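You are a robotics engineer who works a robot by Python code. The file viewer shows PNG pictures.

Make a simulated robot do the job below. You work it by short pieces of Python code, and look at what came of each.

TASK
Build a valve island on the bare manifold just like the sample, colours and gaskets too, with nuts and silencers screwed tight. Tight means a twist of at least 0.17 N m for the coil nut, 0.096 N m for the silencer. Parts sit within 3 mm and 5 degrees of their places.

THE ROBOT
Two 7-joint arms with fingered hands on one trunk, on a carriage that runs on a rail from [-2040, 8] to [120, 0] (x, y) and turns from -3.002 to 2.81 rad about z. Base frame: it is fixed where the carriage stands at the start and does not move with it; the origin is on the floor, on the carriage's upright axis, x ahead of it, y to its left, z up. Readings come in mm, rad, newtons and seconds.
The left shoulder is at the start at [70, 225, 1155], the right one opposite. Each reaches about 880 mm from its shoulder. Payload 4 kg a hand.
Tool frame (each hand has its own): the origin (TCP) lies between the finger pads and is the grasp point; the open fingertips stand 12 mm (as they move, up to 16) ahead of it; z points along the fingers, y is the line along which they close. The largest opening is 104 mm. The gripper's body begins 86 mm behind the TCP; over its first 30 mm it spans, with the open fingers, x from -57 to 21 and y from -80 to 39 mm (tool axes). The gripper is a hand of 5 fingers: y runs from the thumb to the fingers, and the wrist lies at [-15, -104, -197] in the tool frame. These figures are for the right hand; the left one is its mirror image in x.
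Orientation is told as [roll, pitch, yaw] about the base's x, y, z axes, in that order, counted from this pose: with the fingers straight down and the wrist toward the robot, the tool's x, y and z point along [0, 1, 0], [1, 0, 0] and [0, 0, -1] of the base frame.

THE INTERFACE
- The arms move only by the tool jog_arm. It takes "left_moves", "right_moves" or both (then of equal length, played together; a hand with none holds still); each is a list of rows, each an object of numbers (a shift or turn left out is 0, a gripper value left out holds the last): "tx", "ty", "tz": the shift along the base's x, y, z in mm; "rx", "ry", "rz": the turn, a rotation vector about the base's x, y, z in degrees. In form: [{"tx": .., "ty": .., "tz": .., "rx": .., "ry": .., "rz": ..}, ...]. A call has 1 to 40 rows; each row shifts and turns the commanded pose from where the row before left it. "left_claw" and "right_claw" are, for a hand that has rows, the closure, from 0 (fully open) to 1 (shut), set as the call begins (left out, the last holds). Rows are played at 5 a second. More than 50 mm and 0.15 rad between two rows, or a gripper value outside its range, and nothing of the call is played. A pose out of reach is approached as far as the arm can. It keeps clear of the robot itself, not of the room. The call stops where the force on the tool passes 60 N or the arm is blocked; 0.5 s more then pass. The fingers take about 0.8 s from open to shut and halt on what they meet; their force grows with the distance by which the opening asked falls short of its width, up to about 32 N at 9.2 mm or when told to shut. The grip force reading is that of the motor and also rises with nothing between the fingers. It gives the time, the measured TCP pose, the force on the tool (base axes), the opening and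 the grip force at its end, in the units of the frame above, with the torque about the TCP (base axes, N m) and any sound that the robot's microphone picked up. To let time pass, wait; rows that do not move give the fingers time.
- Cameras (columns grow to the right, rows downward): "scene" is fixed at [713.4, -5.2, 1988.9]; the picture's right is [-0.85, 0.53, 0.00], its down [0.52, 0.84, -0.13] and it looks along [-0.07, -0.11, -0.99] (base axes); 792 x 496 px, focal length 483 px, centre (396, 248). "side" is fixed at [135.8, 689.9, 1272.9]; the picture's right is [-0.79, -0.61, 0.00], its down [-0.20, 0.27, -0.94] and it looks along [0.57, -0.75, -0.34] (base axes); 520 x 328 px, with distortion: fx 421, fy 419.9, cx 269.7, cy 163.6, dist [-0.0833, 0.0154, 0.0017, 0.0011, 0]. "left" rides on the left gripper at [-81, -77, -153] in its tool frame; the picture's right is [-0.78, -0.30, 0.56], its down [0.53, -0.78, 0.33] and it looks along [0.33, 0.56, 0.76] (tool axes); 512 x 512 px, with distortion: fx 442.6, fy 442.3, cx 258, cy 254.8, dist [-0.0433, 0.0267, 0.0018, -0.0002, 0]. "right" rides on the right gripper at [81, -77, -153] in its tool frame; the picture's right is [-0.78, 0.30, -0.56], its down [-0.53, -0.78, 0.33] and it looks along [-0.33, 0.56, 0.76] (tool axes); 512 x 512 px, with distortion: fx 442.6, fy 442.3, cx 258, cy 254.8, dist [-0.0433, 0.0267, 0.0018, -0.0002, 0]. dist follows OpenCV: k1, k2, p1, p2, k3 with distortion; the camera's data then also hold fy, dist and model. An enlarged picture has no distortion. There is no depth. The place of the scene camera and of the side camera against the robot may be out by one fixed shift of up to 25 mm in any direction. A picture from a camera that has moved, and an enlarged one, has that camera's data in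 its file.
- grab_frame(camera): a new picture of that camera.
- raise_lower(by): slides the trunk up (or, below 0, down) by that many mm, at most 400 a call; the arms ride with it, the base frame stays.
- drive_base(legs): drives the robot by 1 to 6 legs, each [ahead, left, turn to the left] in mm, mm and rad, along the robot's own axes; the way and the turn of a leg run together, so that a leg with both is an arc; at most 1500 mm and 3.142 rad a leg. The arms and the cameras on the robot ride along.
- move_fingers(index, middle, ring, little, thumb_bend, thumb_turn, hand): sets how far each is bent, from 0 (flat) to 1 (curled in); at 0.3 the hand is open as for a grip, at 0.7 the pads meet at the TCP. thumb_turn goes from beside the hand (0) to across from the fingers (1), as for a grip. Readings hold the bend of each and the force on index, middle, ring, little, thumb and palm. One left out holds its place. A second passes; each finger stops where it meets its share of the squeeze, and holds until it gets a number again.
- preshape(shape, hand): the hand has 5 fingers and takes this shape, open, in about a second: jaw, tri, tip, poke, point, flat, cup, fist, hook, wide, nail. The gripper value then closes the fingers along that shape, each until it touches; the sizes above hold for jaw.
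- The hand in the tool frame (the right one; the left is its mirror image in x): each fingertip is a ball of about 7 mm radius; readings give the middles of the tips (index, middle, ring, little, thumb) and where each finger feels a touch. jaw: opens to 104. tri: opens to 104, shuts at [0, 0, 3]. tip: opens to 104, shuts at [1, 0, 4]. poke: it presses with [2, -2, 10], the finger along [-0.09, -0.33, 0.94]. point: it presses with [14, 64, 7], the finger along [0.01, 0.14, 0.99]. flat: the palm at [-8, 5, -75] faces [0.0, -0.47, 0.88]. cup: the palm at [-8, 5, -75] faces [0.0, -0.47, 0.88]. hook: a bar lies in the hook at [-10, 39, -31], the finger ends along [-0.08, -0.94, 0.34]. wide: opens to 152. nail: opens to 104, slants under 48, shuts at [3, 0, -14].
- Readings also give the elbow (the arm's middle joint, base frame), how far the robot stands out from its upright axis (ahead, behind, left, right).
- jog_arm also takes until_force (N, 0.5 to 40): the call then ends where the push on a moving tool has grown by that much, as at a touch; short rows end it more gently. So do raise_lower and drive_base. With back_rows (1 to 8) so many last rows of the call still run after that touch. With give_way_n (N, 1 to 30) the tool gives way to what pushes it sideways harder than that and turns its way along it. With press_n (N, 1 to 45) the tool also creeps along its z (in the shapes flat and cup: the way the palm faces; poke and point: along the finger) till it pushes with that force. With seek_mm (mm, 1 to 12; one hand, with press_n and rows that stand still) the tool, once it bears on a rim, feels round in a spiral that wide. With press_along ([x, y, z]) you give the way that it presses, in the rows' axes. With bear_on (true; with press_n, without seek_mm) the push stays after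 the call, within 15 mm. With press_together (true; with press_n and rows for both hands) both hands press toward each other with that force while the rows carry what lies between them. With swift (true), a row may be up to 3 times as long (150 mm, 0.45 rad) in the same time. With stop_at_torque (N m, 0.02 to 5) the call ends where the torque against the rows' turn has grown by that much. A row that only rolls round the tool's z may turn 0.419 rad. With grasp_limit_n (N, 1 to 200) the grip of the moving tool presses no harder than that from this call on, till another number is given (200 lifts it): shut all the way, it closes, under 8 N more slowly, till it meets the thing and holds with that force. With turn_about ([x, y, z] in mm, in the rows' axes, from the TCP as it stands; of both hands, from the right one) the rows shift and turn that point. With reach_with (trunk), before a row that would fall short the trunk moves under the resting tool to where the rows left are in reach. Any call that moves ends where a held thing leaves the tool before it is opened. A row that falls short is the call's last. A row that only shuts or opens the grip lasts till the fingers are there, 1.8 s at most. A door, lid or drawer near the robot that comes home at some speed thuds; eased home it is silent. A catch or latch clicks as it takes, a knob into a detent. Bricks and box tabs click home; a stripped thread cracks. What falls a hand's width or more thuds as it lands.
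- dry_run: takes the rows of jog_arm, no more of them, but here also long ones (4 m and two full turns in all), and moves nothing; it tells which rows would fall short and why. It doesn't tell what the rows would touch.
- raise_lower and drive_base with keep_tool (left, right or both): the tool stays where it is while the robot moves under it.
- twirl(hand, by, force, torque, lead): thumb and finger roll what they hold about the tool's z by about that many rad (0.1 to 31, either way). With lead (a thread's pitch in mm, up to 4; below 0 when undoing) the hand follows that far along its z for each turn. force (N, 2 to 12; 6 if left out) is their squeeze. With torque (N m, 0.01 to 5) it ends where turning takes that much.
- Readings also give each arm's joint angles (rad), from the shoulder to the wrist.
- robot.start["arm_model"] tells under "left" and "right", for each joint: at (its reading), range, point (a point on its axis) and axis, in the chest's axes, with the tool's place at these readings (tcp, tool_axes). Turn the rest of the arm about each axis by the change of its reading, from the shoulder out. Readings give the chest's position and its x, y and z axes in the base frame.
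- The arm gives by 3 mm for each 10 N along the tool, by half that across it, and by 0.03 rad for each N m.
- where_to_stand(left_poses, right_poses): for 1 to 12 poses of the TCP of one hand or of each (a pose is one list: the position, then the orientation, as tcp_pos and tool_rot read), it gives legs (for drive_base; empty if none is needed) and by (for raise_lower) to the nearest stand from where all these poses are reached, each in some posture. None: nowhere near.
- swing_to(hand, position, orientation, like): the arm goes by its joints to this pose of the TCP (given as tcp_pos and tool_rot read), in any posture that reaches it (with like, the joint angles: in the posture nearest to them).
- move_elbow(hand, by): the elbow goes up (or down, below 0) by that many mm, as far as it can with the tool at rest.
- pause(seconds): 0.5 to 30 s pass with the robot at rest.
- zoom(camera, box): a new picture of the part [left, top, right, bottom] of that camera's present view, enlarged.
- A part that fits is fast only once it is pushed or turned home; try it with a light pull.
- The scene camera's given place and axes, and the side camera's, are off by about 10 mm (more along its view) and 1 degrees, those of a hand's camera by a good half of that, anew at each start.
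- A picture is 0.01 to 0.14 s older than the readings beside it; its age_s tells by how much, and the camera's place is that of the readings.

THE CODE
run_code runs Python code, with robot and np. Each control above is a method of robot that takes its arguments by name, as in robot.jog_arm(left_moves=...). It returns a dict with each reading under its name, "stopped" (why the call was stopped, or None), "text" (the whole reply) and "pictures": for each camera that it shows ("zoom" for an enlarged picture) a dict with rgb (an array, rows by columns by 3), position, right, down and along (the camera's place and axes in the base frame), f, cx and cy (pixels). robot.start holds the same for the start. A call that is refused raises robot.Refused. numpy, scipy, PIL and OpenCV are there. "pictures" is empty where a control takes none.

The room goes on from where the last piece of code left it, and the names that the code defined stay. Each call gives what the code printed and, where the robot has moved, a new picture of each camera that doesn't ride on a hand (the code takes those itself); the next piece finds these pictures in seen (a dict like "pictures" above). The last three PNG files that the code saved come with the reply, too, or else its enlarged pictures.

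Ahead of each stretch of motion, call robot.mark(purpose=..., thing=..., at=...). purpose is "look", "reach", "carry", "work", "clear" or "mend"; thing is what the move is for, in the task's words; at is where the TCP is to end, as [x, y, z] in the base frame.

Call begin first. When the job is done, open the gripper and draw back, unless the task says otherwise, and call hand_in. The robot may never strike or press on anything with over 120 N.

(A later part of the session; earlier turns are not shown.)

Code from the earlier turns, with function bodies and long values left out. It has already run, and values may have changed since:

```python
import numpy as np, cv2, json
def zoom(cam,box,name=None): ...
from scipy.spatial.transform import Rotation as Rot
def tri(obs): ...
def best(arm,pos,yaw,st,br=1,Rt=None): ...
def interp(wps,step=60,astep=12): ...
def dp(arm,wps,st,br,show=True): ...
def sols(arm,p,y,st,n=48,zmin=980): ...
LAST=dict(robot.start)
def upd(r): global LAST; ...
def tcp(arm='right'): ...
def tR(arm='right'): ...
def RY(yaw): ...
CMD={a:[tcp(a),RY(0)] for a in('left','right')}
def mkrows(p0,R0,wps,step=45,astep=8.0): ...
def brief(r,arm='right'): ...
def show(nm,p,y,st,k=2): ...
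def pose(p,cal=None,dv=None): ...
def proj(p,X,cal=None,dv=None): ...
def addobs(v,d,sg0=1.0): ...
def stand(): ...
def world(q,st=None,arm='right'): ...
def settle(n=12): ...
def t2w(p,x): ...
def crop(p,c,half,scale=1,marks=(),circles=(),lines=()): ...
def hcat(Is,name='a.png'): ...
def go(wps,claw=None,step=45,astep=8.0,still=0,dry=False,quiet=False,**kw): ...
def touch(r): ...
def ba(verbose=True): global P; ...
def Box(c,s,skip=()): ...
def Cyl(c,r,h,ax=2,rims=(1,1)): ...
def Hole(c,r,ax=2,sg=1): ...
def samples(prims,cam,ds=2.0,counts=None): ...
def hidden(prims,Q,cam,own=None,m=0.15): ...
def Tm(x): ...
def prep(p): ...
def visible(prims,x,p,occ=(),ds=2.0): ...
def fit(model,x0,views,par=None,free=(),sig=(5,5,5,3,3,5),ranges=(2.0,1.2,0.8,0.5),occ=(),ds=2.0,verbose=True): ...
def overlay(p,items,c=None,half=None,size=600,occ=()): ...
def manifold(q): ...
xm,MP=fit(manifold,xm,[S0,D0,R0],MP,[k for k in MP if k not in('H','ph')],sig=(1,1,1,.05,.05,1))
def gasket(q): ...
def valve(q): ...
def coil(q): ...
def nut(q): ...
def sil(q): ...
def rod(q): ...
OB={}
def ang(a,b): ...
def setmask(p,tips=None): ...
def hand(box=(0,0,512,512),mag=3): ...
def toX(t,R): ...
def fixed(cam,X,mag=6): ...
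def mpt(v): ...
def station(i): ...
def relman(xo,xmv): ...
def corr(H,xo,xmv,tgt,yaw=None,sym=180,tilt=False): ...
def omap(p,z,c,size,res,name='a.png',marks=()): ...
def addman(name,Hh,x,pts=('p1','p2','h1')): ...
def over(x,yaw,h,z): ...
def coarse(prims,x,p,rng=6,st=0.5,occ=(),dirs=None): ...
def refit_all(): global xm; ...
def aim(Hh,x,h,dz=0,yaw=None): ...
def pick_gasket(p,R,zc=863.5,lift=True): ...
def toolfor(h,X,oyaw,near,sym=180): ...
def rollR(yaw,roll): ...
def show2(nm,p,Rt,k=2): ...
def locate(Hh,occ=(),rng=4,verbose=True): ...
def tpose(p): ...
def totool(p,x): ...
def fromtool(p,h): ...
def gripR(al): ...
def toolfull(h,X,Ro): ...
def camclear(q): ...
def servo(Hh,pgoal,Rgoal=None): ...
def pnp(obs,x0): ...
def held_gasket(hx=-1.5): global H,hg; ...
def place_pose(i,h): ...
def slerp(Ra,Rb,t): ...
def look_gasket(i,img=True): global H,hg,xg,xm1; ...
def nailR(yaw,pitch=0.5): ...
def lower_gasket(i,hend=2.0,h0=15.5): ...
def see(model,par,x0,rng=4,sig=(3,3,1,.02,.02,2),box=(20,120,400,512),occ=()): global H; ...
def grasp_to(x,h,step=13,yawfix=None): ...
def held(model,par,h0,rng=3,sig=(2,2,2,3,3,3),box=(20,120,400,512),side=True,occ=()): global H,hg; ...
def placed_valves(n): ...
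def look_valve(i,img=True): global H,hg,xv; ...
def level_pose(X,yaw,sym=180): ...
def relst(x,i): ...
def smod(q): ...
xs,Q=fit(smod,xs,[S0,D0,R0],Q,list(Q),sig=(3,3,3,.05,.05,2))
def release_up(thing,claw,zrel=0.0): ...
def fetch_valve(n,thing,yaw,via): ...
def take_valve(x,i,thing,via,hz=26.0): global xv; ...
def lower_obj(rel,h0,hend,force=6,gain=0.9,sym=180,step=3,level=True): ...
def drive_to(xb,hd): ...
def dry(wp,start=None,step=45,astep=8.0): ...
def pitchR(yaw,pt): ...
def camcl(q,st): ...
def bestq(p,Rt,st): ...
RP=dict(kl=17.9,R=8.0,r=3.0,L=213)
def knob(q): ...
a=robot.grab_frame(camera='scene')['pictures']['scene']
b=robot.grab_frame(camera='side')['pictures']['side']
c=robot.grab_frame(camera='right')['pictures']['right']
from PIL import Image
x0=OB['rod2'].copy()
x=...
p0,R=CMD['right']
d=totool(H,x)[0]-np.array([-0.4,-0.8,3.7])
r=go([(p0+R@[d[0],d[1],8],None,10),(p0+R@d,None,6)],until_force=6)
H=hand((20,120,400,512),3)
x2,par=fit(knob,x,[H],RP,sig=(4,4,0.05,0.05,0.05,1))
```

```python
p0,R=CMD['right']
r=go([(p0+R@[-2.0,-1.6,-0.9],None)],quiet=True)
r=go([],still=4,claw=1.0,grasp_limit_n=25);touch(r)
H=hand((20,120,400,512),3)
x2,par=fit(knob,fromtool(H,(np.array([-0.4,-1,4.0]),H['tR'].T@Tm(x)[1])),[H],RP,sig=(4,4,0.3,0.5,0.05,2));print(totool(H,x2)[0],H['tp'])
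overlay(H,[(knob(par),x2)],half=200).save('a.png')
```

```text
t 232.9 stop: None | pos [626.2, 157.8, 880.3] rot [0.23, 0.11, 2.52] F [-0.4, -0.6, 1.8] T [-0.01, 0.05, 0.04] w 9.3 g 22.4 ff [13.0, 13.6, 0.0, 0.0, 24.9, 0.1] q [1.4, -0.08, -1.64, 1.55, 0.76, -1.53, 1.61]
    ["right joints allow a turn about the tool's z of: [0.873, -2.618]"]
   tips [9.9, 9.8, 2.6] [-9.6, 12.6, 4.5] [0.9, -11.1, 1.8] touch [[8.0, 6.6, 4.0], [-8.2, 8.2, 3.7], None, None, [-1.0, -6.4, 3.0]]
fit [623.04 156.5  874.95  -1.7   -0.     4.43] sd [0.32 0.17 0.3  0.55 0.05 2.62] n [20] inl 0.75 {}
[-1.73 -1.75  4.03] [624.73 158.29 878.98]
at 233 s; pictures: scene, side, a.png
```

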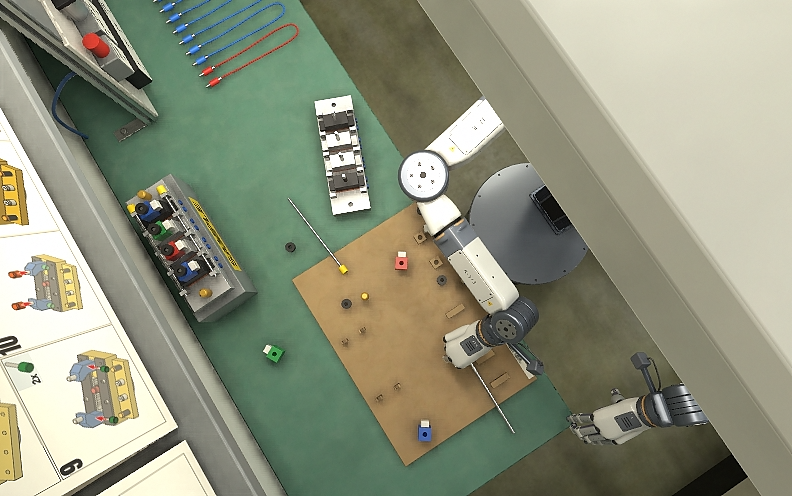

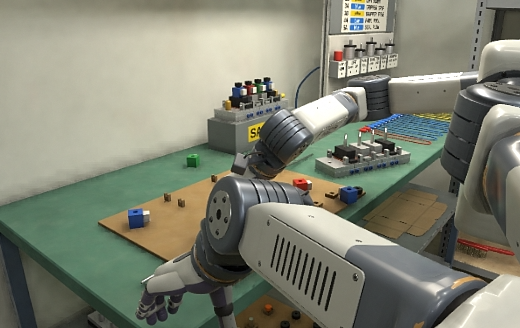

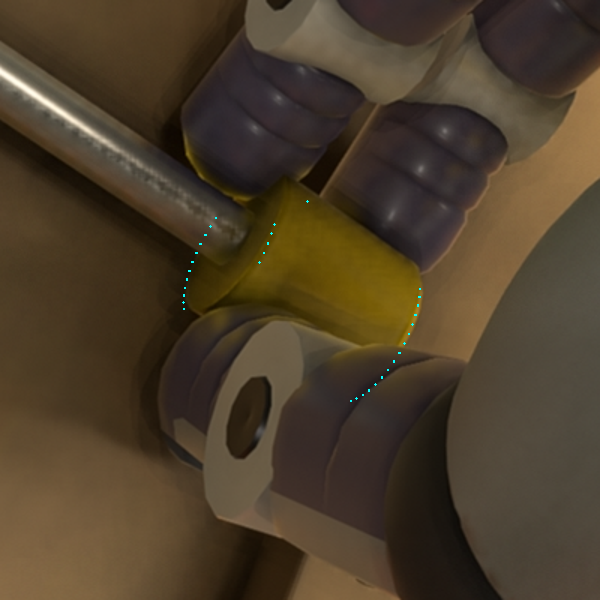

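```python
robot.mark(purpose='carry',thing='tie rod',at=[518,-700,908])
p0,R=CMD['right']
r=go([(p0+[0,0,12],None,6),(p0+[0,0,60],None,24)],still=2);touch(r)
H=hand((0,120,400,512),3)
Sx=fixed('scene',tcp()+[-10,160,0],6);Dx=fixed('side',tcp()+[-10,200,0],4)
Image.fromarray(H['rgb']).save('a.png');Image.fromarray(Sx['rgb']).save('b.png');Image.fromarray(Dx['rgb']).save('c.png')
print(H['rgb'].shape,Sx['rgb'].shape)
```

```text
t 234.6 stop: None | pos [624.0, 157.7, 937.6] rot [0.17, 0.11, 2.52] F [-0.1, 0.9, -0.2] T [-0.06, 0.03, 0.03] w 7.6 g 17.3 ff [9.2, 9.2, 0.0, 0.0, 15.5, 0.0] q [1.48, -0.07, -1.54, 1.58, 0.84, -1.62, 1.57]
    ["right joints allow a turn about the tool's z of: [0.873, -2.618]"]
   tips [8.3, 10.1, 3.7] [-9.4, 11.1, 3.6] [-0.8, -11.7, 2.6] touch [[7.1, 6.6, 3.8], [-7.7, 7.0, 3.6], None, None, [-1.2, -7.1, 2.7]]
(1175, 1196, 3) (496, 792, 3)
at 235 s; pictures: scene, side, a.png, b.png, c.png
```

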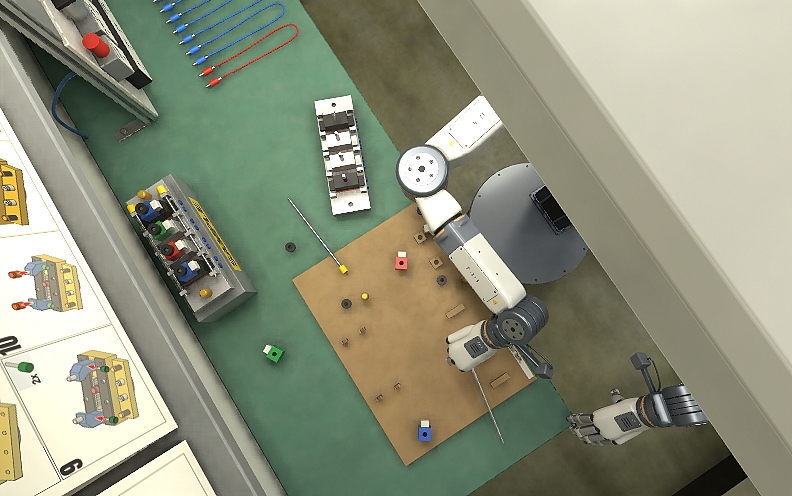

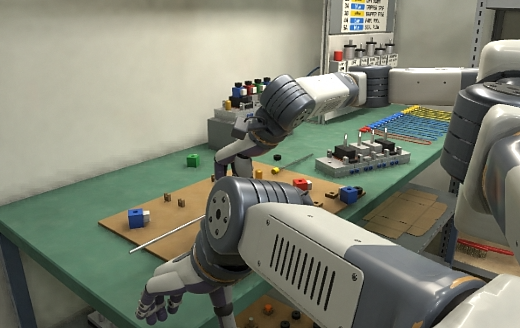

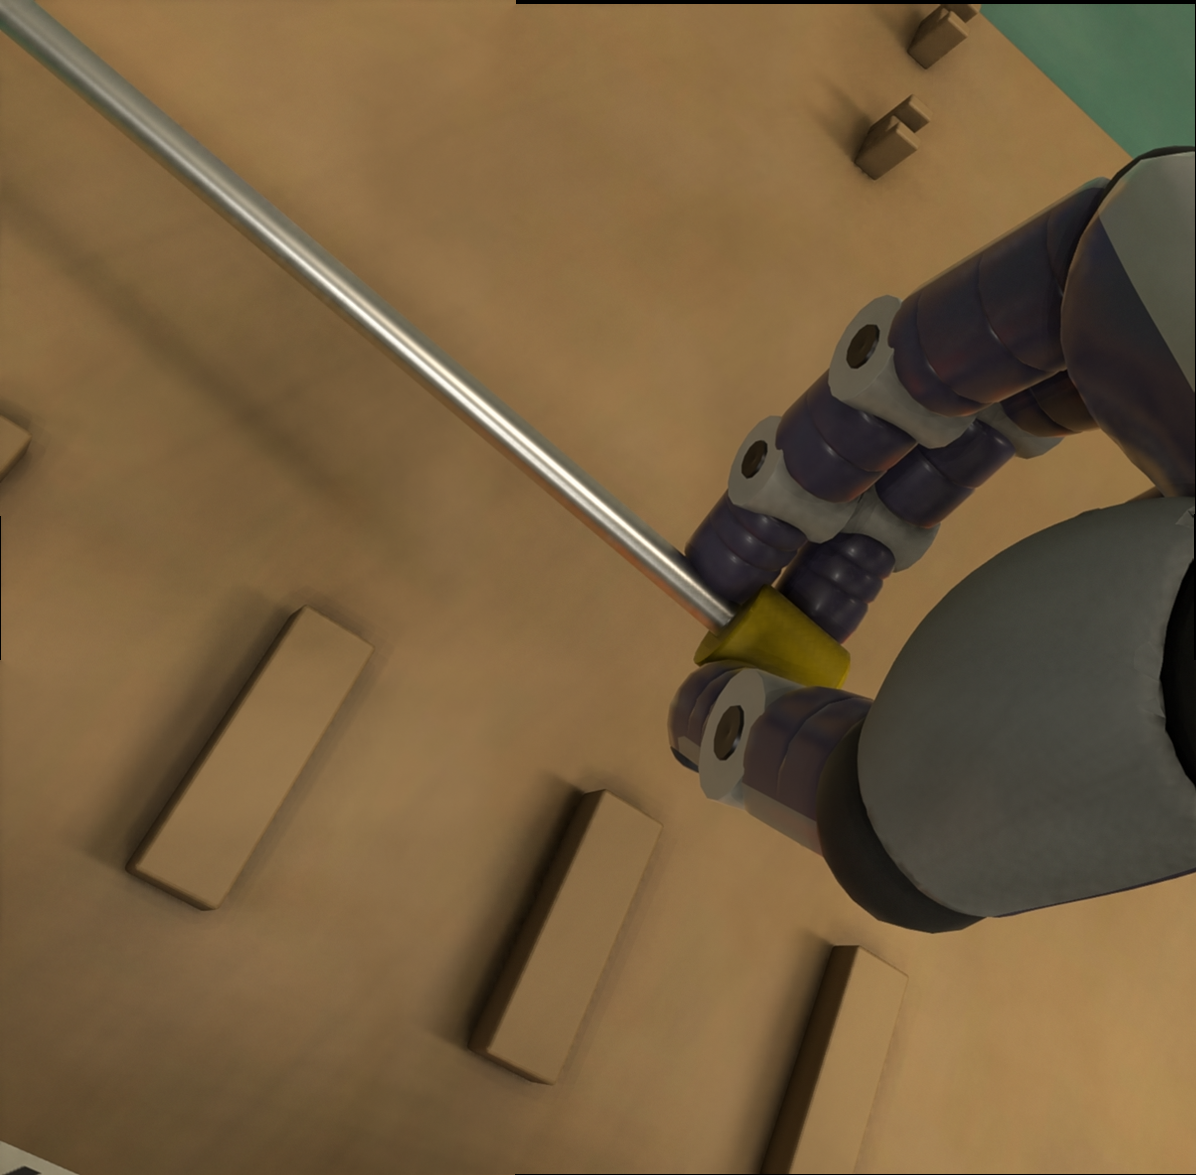

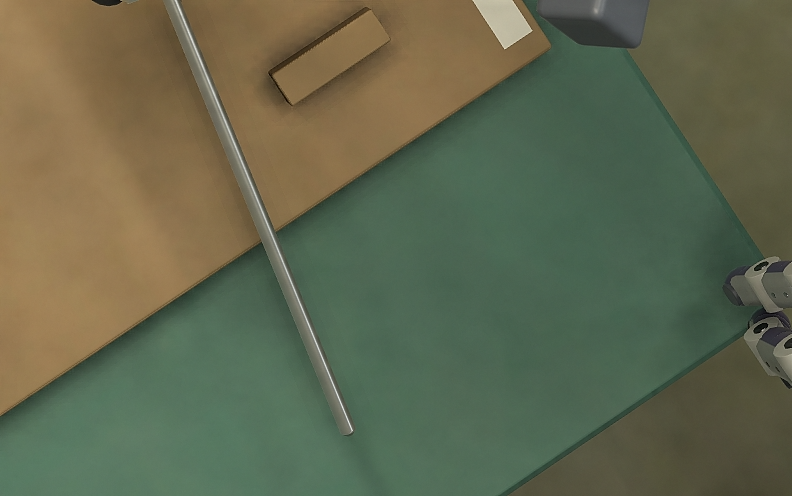

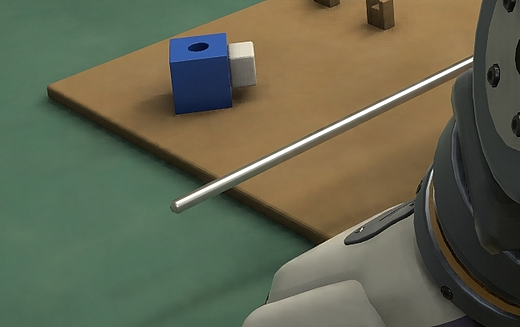

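```python
tipw=tri([(Sx,(348.5,433)),(Dx,(175,207.5))]);print(tipw)
tipw=np.array(tipw[0] if isinstance(tipw,tuple) else tipw)
a,B=tpose(H);print('tip in tool',B.T@(tipw-a))
dv=B.T@(tipw-a)-[-1,0,3];dv/=np.linalg.norm(dv);print(dv,np.degrees(np.arctan2(dv[1],dv[0])),np.degrees(np.arcsin(dv[2])))
dw=B@dv
def rodx(c,dw):
    return np.r_[c,np.degrees(np.arcsin(dw[2])),0,np.degrees(np.arctan2(-dw[0],dw[1]))]
x0=rodx(a+B@[-1,0,3],dw)
x2,_=fit(knob,x0,[H],RP,sig=(2,2,1,0.3,0.05,0.3));print(totool(H,x2)[0])
overlay(H,[(rod(RP),x2)],c=(700,580),half=260,size=900).save('a.png')
```

```text
(array([662.26, 370.27, 905.15]), array([0.62, 0.62]))
tip in tool [211.08  47.43  32.97]
[0.97 0.22 0.14] 12.60670128032085 7.851392440336847
fit [624.36 153.3  932.66  -7.67   0.    -9.95] sd [0.44 0.4  0.85 0.28 0.05 0.3 ] n [29] inl 0.79 {}
[-3.87 -0.33  4.98]
at 235 s; pictures: a.png
```

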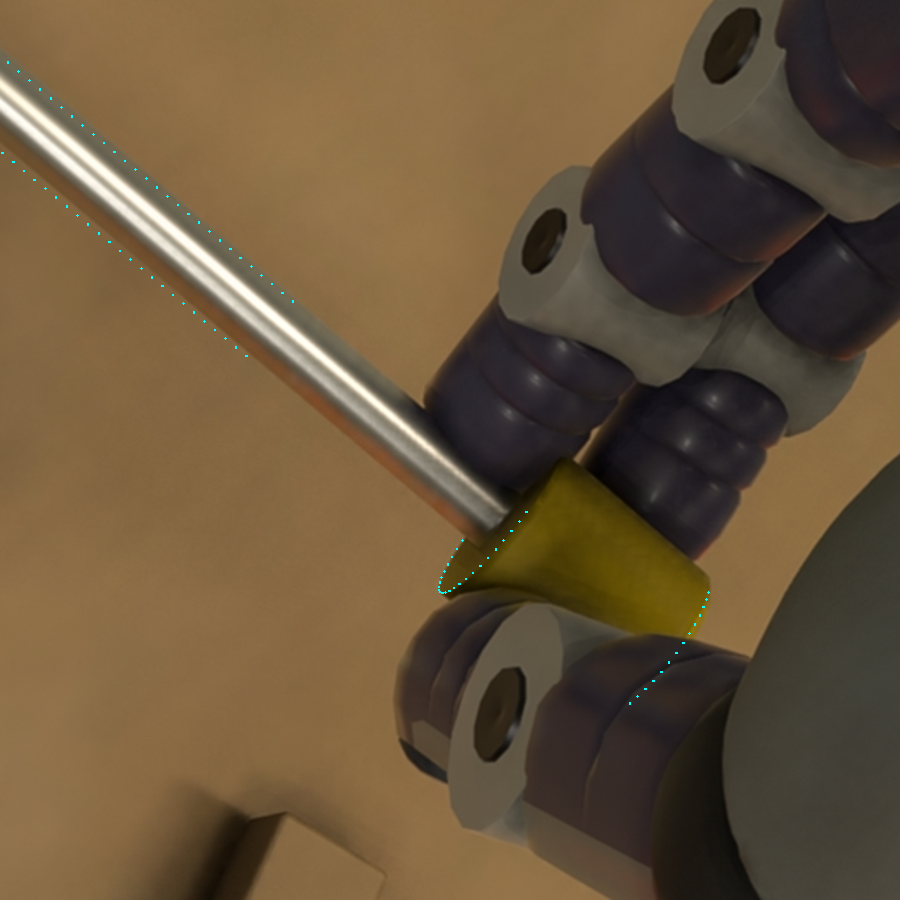

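```python
r=upd(robot.pause(seconds=2));brief(r);touch(r)
H2=hand((0,120,400,512),3)
Sx2=fixed('scene',tcp()+[-10,160,0],6);Dx2=fixed('side',tcp()+[-10,200,0],4)
hcat([crop(Sx,(348,433),40,5),crop(Sx2,(348,433),40,5),crop(Dx,(175,207),40,5),crop(Dx2,(175,207),40,5)],'a.png')
hcat([crop(H,(100,100),100,3),crop(H2,(100,100),100,3)],'b.png')
print(Sx['cx'],Sx2['cx'],Sx['cy'],Sx2['cy'],Dx['cx'],Dx2['cx'],Dx['cy'],Dx2['cy'])
```

```text
t 236.6 stop: None | pos [624.0, 157.7, 937.6] rot [0.17, 0.11, 2.52] F [0.8, 0.2, -0.6] T [-0.03, 0.01, 0.01] w 7.6 g 17.6 ff [9.1, 9.2, 0.0, 0.0, 15.7, 0.1] q [1.48, -0.07, -1.54, 1.58, 0.84, -1.62, 1.57]
   tips [8.3, 10.1, 3.7] [-9.4, 11.1, 3.6] [-0.8, -11.7, 2.6] touch [[6.4, 6.9, 4.7], [-7.8, 7.6, 3.5], None, None, [-1.1, -6.9, 2.6]]
-291.7 -291.7 -735.5 -735.5 723.1 723.1 -142.0 -142.0
at 237 s; pictures: scene, side, a.png, b.png
```

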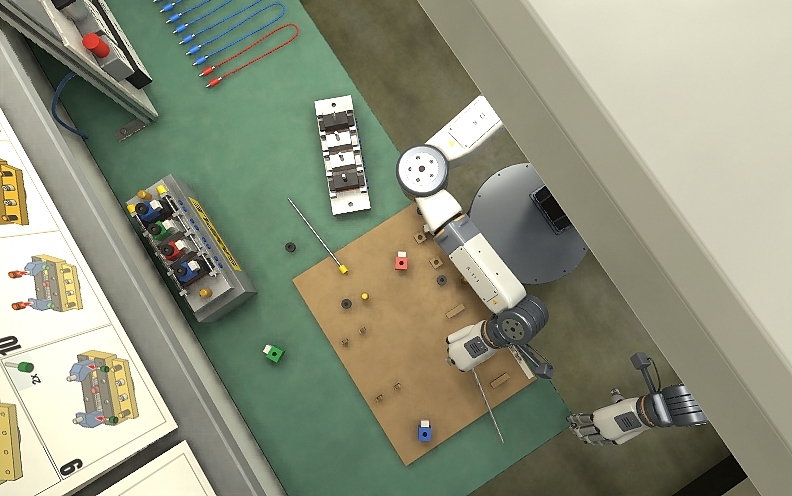

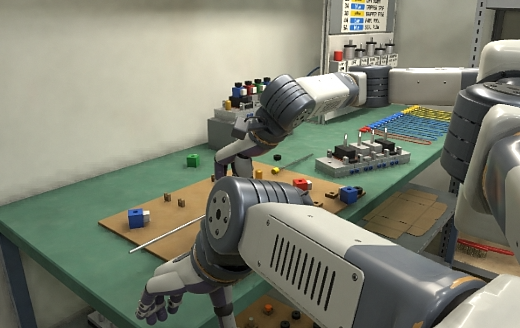

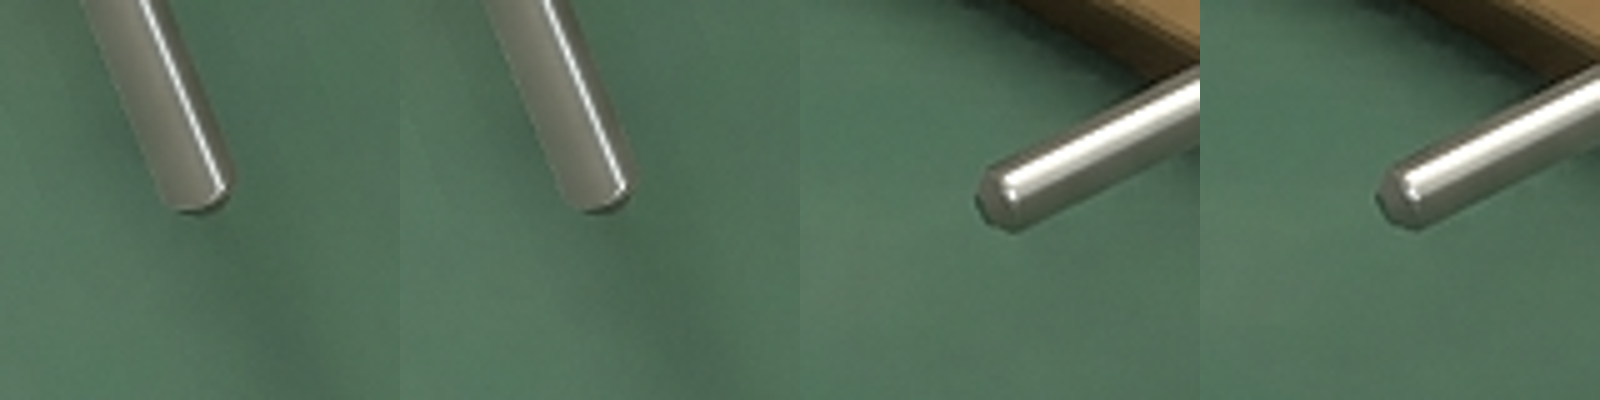

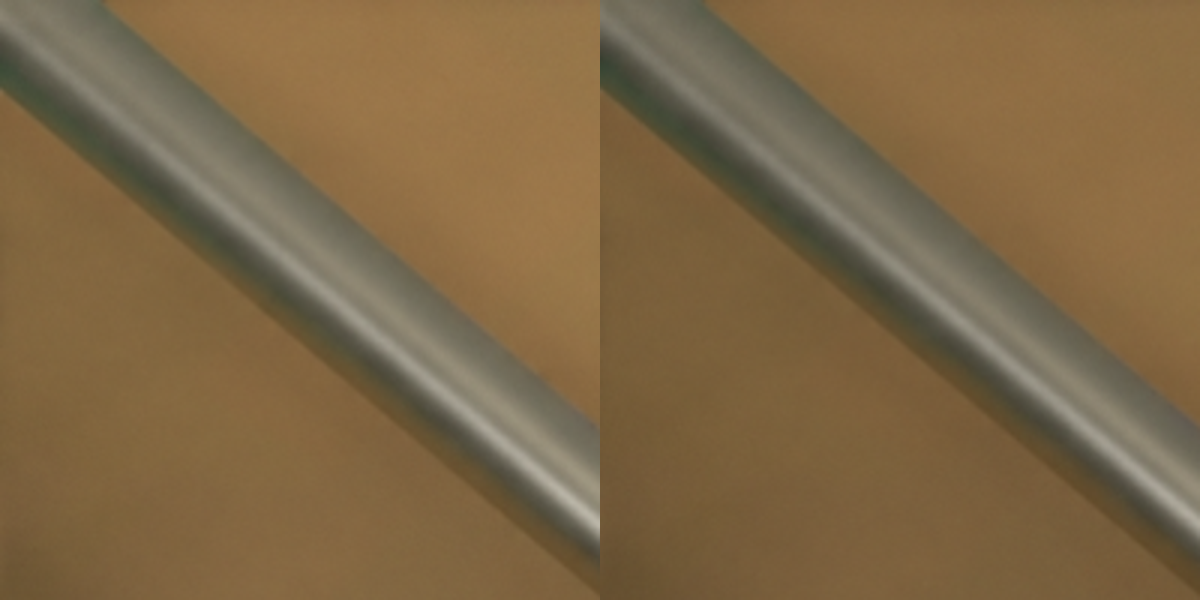

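```python
hk=totool(H,x2)[0];tipT=B.T@(tipw-a);dv=(tipT-hk);print(np.linalg.norm(dv));dv/=np.linalg.norm(dv)
Rm=Tm(xm)[1];ey=Rm[:,1]
def align(R,dv,e):
    d=R@dv;ax=np.cross(d,e);s=np.linalg.norm(ax)
    return Rot.from_rotvec(ax/s*np.arctan2(s,d@e)).as_matrix()@R if s>1e-9 else R
def rodpose(side,ytip,z=15.0,dv_=None,hk_=None,R0=None):
    d=dv if dv_ is None else dv_;h=hk if hk_ is None else hk_
    yaw=xm[5]+np.degrees(np.arctan2(d[1],d[0]))
    R=align(RY(yaw) if R0 is None else R0,d,ey)
    return mpt((side*36,ytip-221.0,z))-R@h,R
pa,Ra=rodpose(1,-122);pb,_=rodpose(1,95)
print(pa,pb,Ra)
p0,R=CMD['right']
wp=[(np.r_[p0[0]-5,p0[1]-60,1000],slerp(R,Ra,0.2)),(np.r_[pa[0]+15,pa[1]+40,1000],Ra),(pa+[0,0,60],Ra),(pa+[0,0,8],Ra),(pb,Ra)]
print(dry(wp))
st=stand();print(st)
for nm,p in(('a',pa),('b',pb)): show2(nm,p,Ra,3)
print(LAST['right_elbow'] if 'right_elbow' in LAST else [k for k in LAST])
```

```text
221.96329603179646
[ 514.01 -707.74  909.41] [ 597.45 -507.42  909.4 ] [[ 0.17  0.98  0.05]
 [ 0.98 -0.18  0.12]
 [ 0.12  0.03 -0.99]]
(True, 'every row is in reach', 29)
(np.float64(119.8), np.float64(-0.00599992800155516), np.float64(1155.3))
a 0.74 [ 1.7   1.8  -1.83  1.32  1.96 -0.85 -0.44] [ 128. -560. 1143.]
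a 0.73 [-0.33  1.11  0.83  1.32  1.39 -1.28 -0.39] [ 154. -536. 1020.]
a 0.72 [ 1.24  1.79 -1.52  1.32  2.15 -0.75 -0.51] [ 135. -561. 1174.]
b 0.64 [-0.01  1.91 -0.47  1.87  1.49 -0.38  0.61] [ 205. -549. 1260.]
b 0.64 [ 0.24  1.79 -0.6   1.87  1.43 -0.52  0.57] [ 187. -560. 1221.]
b 0.64 [ 0.84  1.7  -1.08  1.87  1.37 -0.66  0.53] [ 174. -565. 1179.]
[523.8, -184.9, 1124.0]
at 237 s; pictures: scene, side
```

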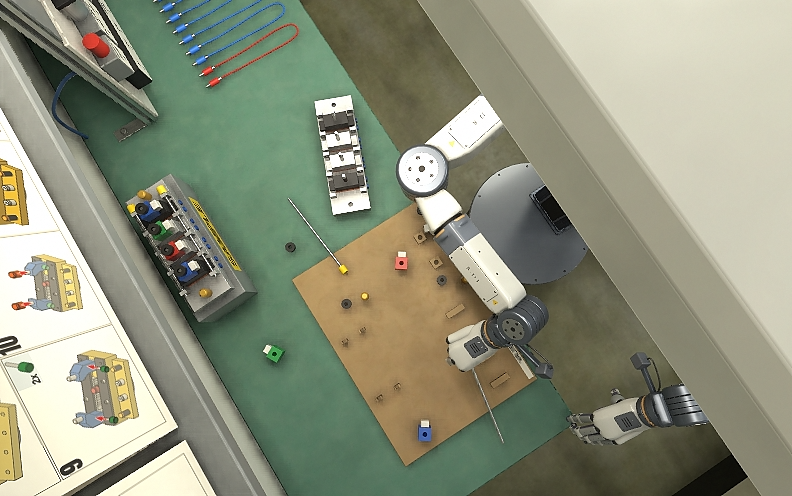

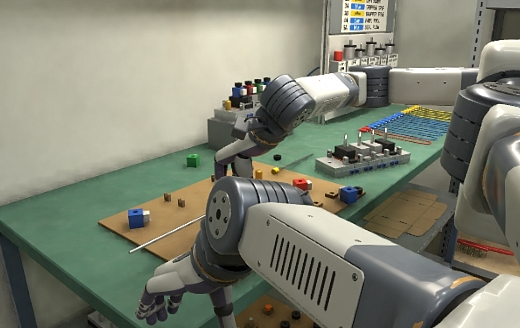

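```python
robot.mark(purpose='carry',thing='tie rod',at=[float(v) for v in pa])
p0,R=CMD['right']
wp=[(np.r_[p0[0]-2,p0[1]-20,965],slerp(R,Ra,0.15),18),(np.r_[p0[0]-10,p0[1]-90,1000],slerp(R,Ra,0.4),28),(np.r_[pa[0]+12,pa[1]+50,1000],Ra,33),(pa+[0,0,60],Ra,22),(pa+[0,0,12],Ra,16)]
print(len(mkrows(p0,R,wp)[0]))
r=go(wp,still=2);touch(r)
H=hand((0,120,400,512),3)
Sx=fixed('scene',mpt((36,-130,15)),6);Dx=fixed('side',mpt((36,-150,15)),6)
Image.fromarray(H['rgb']).save('a.png');Image.fromarray(Sx['rgb']).resize((1584,992),Image.BICUBIC).save('b.png');Image.fromarray(Dx['rgb']).resize((1040,656),Image.BICUBIC).save('c.png')
```

```text
34
t 241.7 stop: stopped in row 24 (right hand): the held thing left the tool; the commanded pose is now the measured one | pos [550.7, -478.9, 998.9] rot [6.02, -1.26, -8.42] F [-0.8, 0.3, 0.8] T [0.0, 0.03, 0.01] w 0.0 g 21.3 ff [0.1, 0.1, 0.0, 0.0, 0.0, 0.0] q [1.41, 1.82, -1.33, 2.07, 1.45, -0.98, 0.48]
    ["right joints allow a turn about the tool's z of: [1.396, -3.316]", 'stopped in row 24 (right hand): the held thing left the tool; the commanded pose is now the measured one']
   tips [9.1, 6.3, 5.0] [-9.2, 0.3, 2.8] [2.7, -3.6, 2.5] touch None
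at 243 s; pictures: scene, side, a.png, b.png, c.png
```

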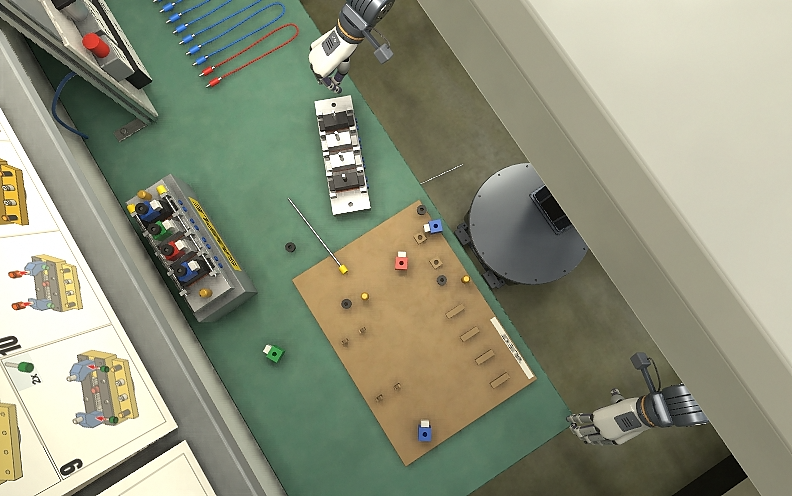

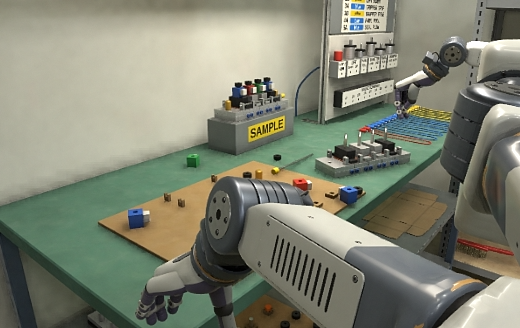

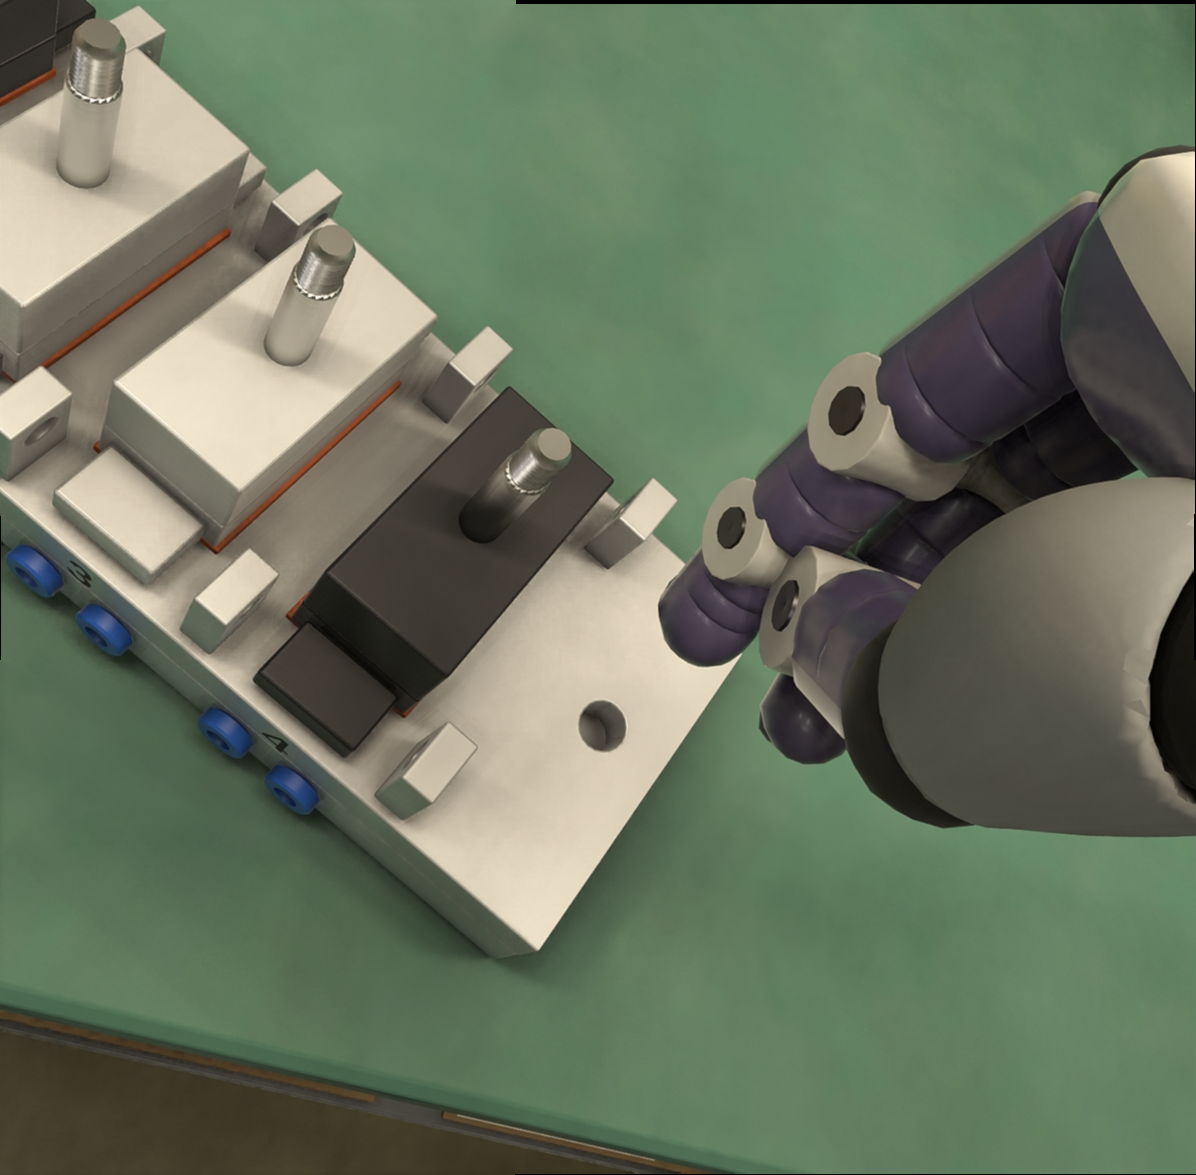

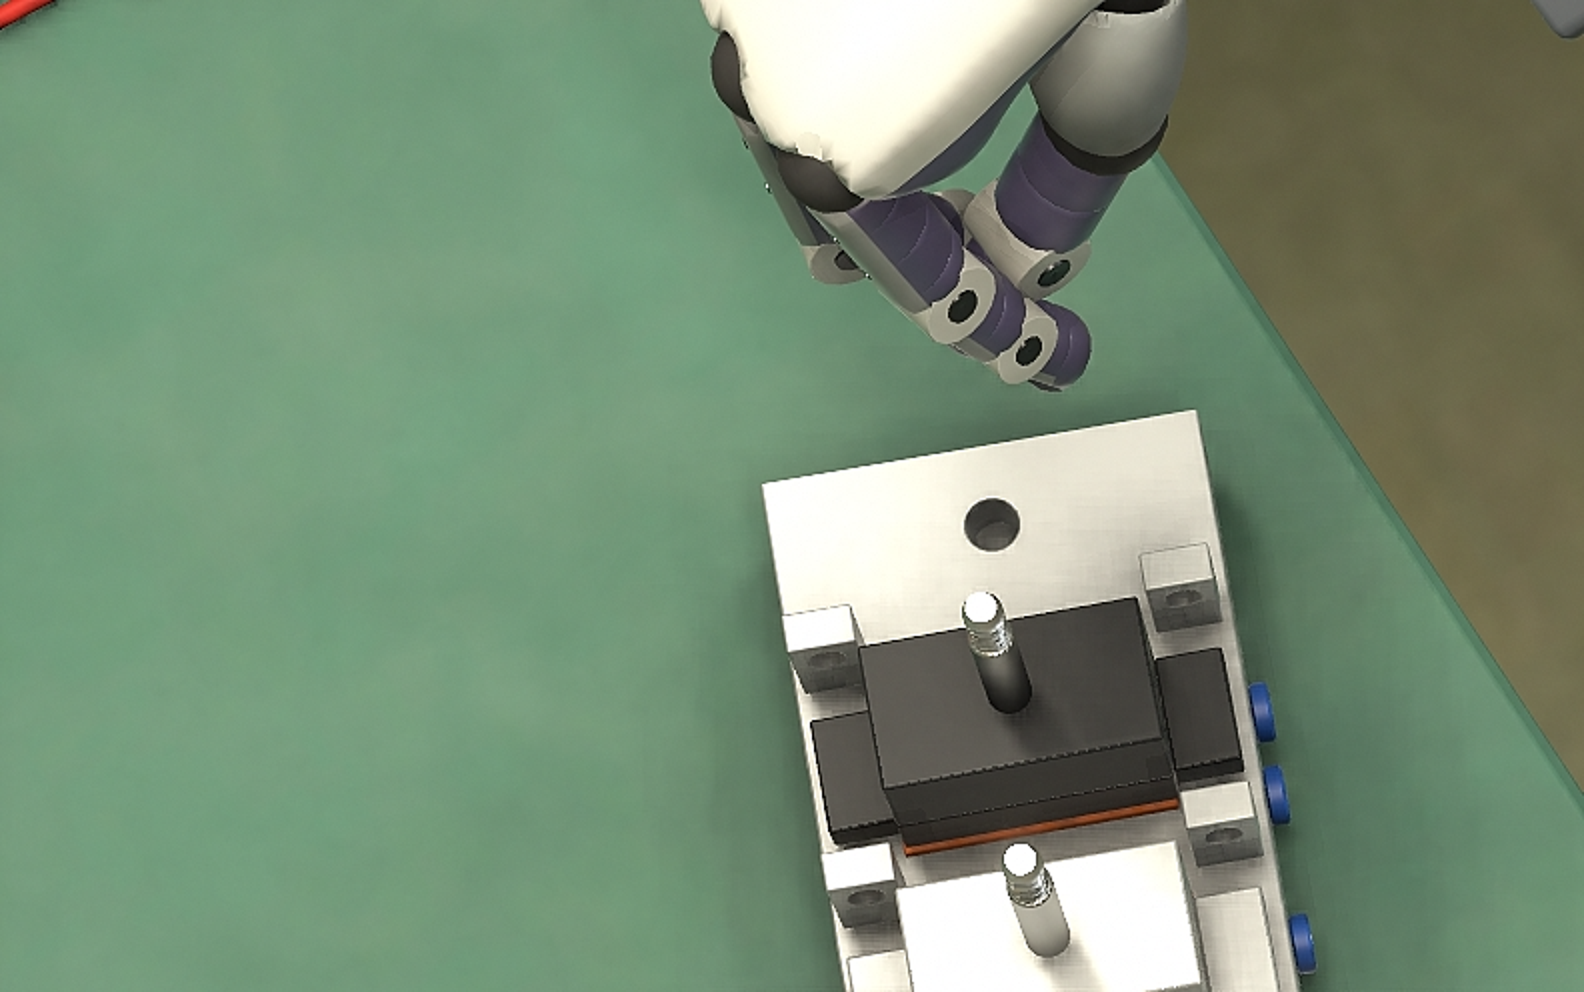

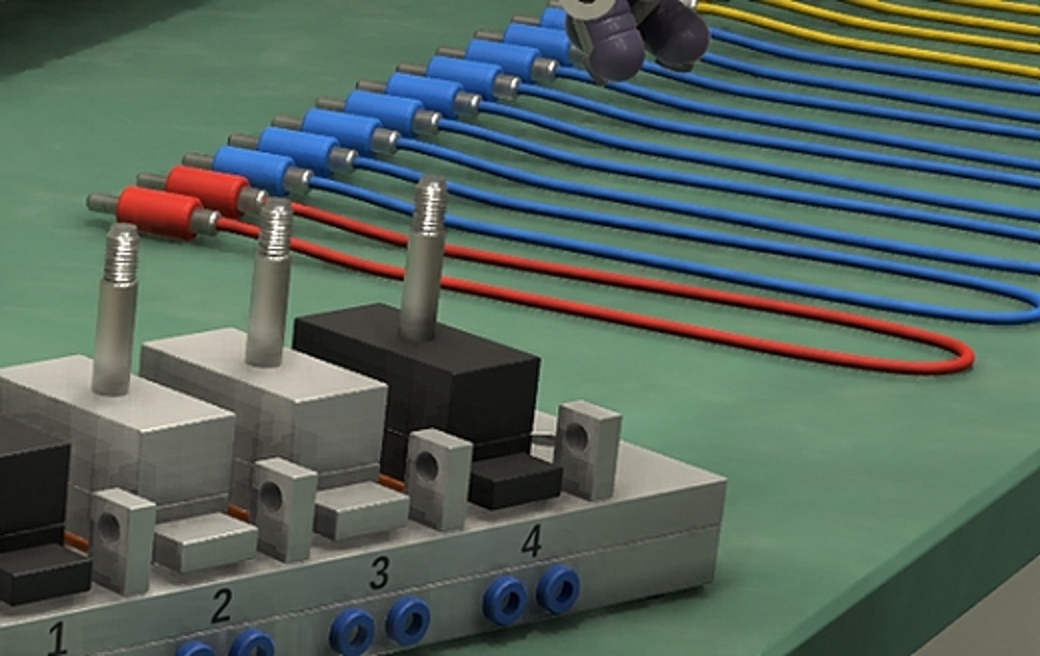

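```python
print(LAST['text'])
Z=zoom('scene',[380,125,512,208]);Image.fromarray(Z['rgb']).resize((1584,992),Image.BICUBIC).save('a.png')
Z2=zoom('side',[330,180,520,300]);Image.fromarray(Z2['rgb']).resize((1040,656),Image.BICUBIC).save('b.png')
c=robot.grab_frame(camera='left')['pictures']['left'];c2=robot.grab_frame(camera='right')['pictures']['right']
hcat([Image.fromarray(c['rgb']).resize((800,800)),Image.fromarray(c2['rgb']).resize((800,800))],'c.png')
```

```text
t: 241.7
left_tcp_pos: [452.8, 415.9, 897.5]
left_tool_rot: [-0.003, 0.002, -0.005]
left_contact_force: [-0.1, -0.3, -0.6]
left_wrist_torque: [-0.01, -0.01, -0.02]
left_gripper_width: 103.7
left_gripper_force: 0.0
left_shape: jaw
left_bend: [0.3, 0.3, 0.3, 0.3, 0.3, 0.97]
left_finger forces: [0.0, 0.0, 0.1, 0.1, 0.0, 0.0]
left_fingertips: [[-5.8, 57.7, 3.3], [11.1, 58.4, 4.1], [27.8, 60.3, -0.5], [42.8, 56.6, -18.7], [-0.5, -59.0, 2.1]]
left_joint angles: [1.695, 2.082, -1.897, 2.436, -2.063, 0.887, -2.653]
left_elbow: [41.5, 532.3, 1132.3]
right_tcp_pos: [550.7, -478.9, 998.9]
right_tool_rot: [0.105, -0.022, -0.147]
right_contact_force: [-0.8, 0.3, 0.8]
right_wrist_torque: [0.0, 0.03, 0.01]
right_gripper_width: 0.0
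right_gripper_force: 21.3
right_shape: tri
right_bend: [0.67, 0.72, 0.95, 0.96, 0.7, 1.0]
right_finger forces: [0.1, 0.1, 0.0, 0.0, 0.0, 0.0]
right_fingertips: [[9.1, 6.3, 5.0], [-9.2, 0.3, 2.8], [-24.7, -7.1, -55.6], [-36.3, -8.0, -62.0], [2.7, -3.6, 2.5]]
right_joint angles: [1.412, 1.822, -1.328, 2.07, 1.454, -0.979, 0.483]
right_elbow: [121.6, -560.0, 1169.8]
right joints allow a turn about the tool's z of: [1.396, -3.316]
trunk travel left (down, up): [-651.0, 289.0]
robot x, y, heading: [118.7, -1.5, -0.004]
stands out: [476.0, 2380.0, 601.0, 619.0]
chest position: [119.6, 1.2, 1155.7]
chest axes: [[1.0, -0.006, -0.0007], [0.006, 1.0, -0.0014], [0.0007, 0.0014, 1.0]]
stopped in row 24 (right hand): the held thing left the tool; the commanded pose is now the measured one
at 243 s; pictures: a.png, b.png, c.png
```

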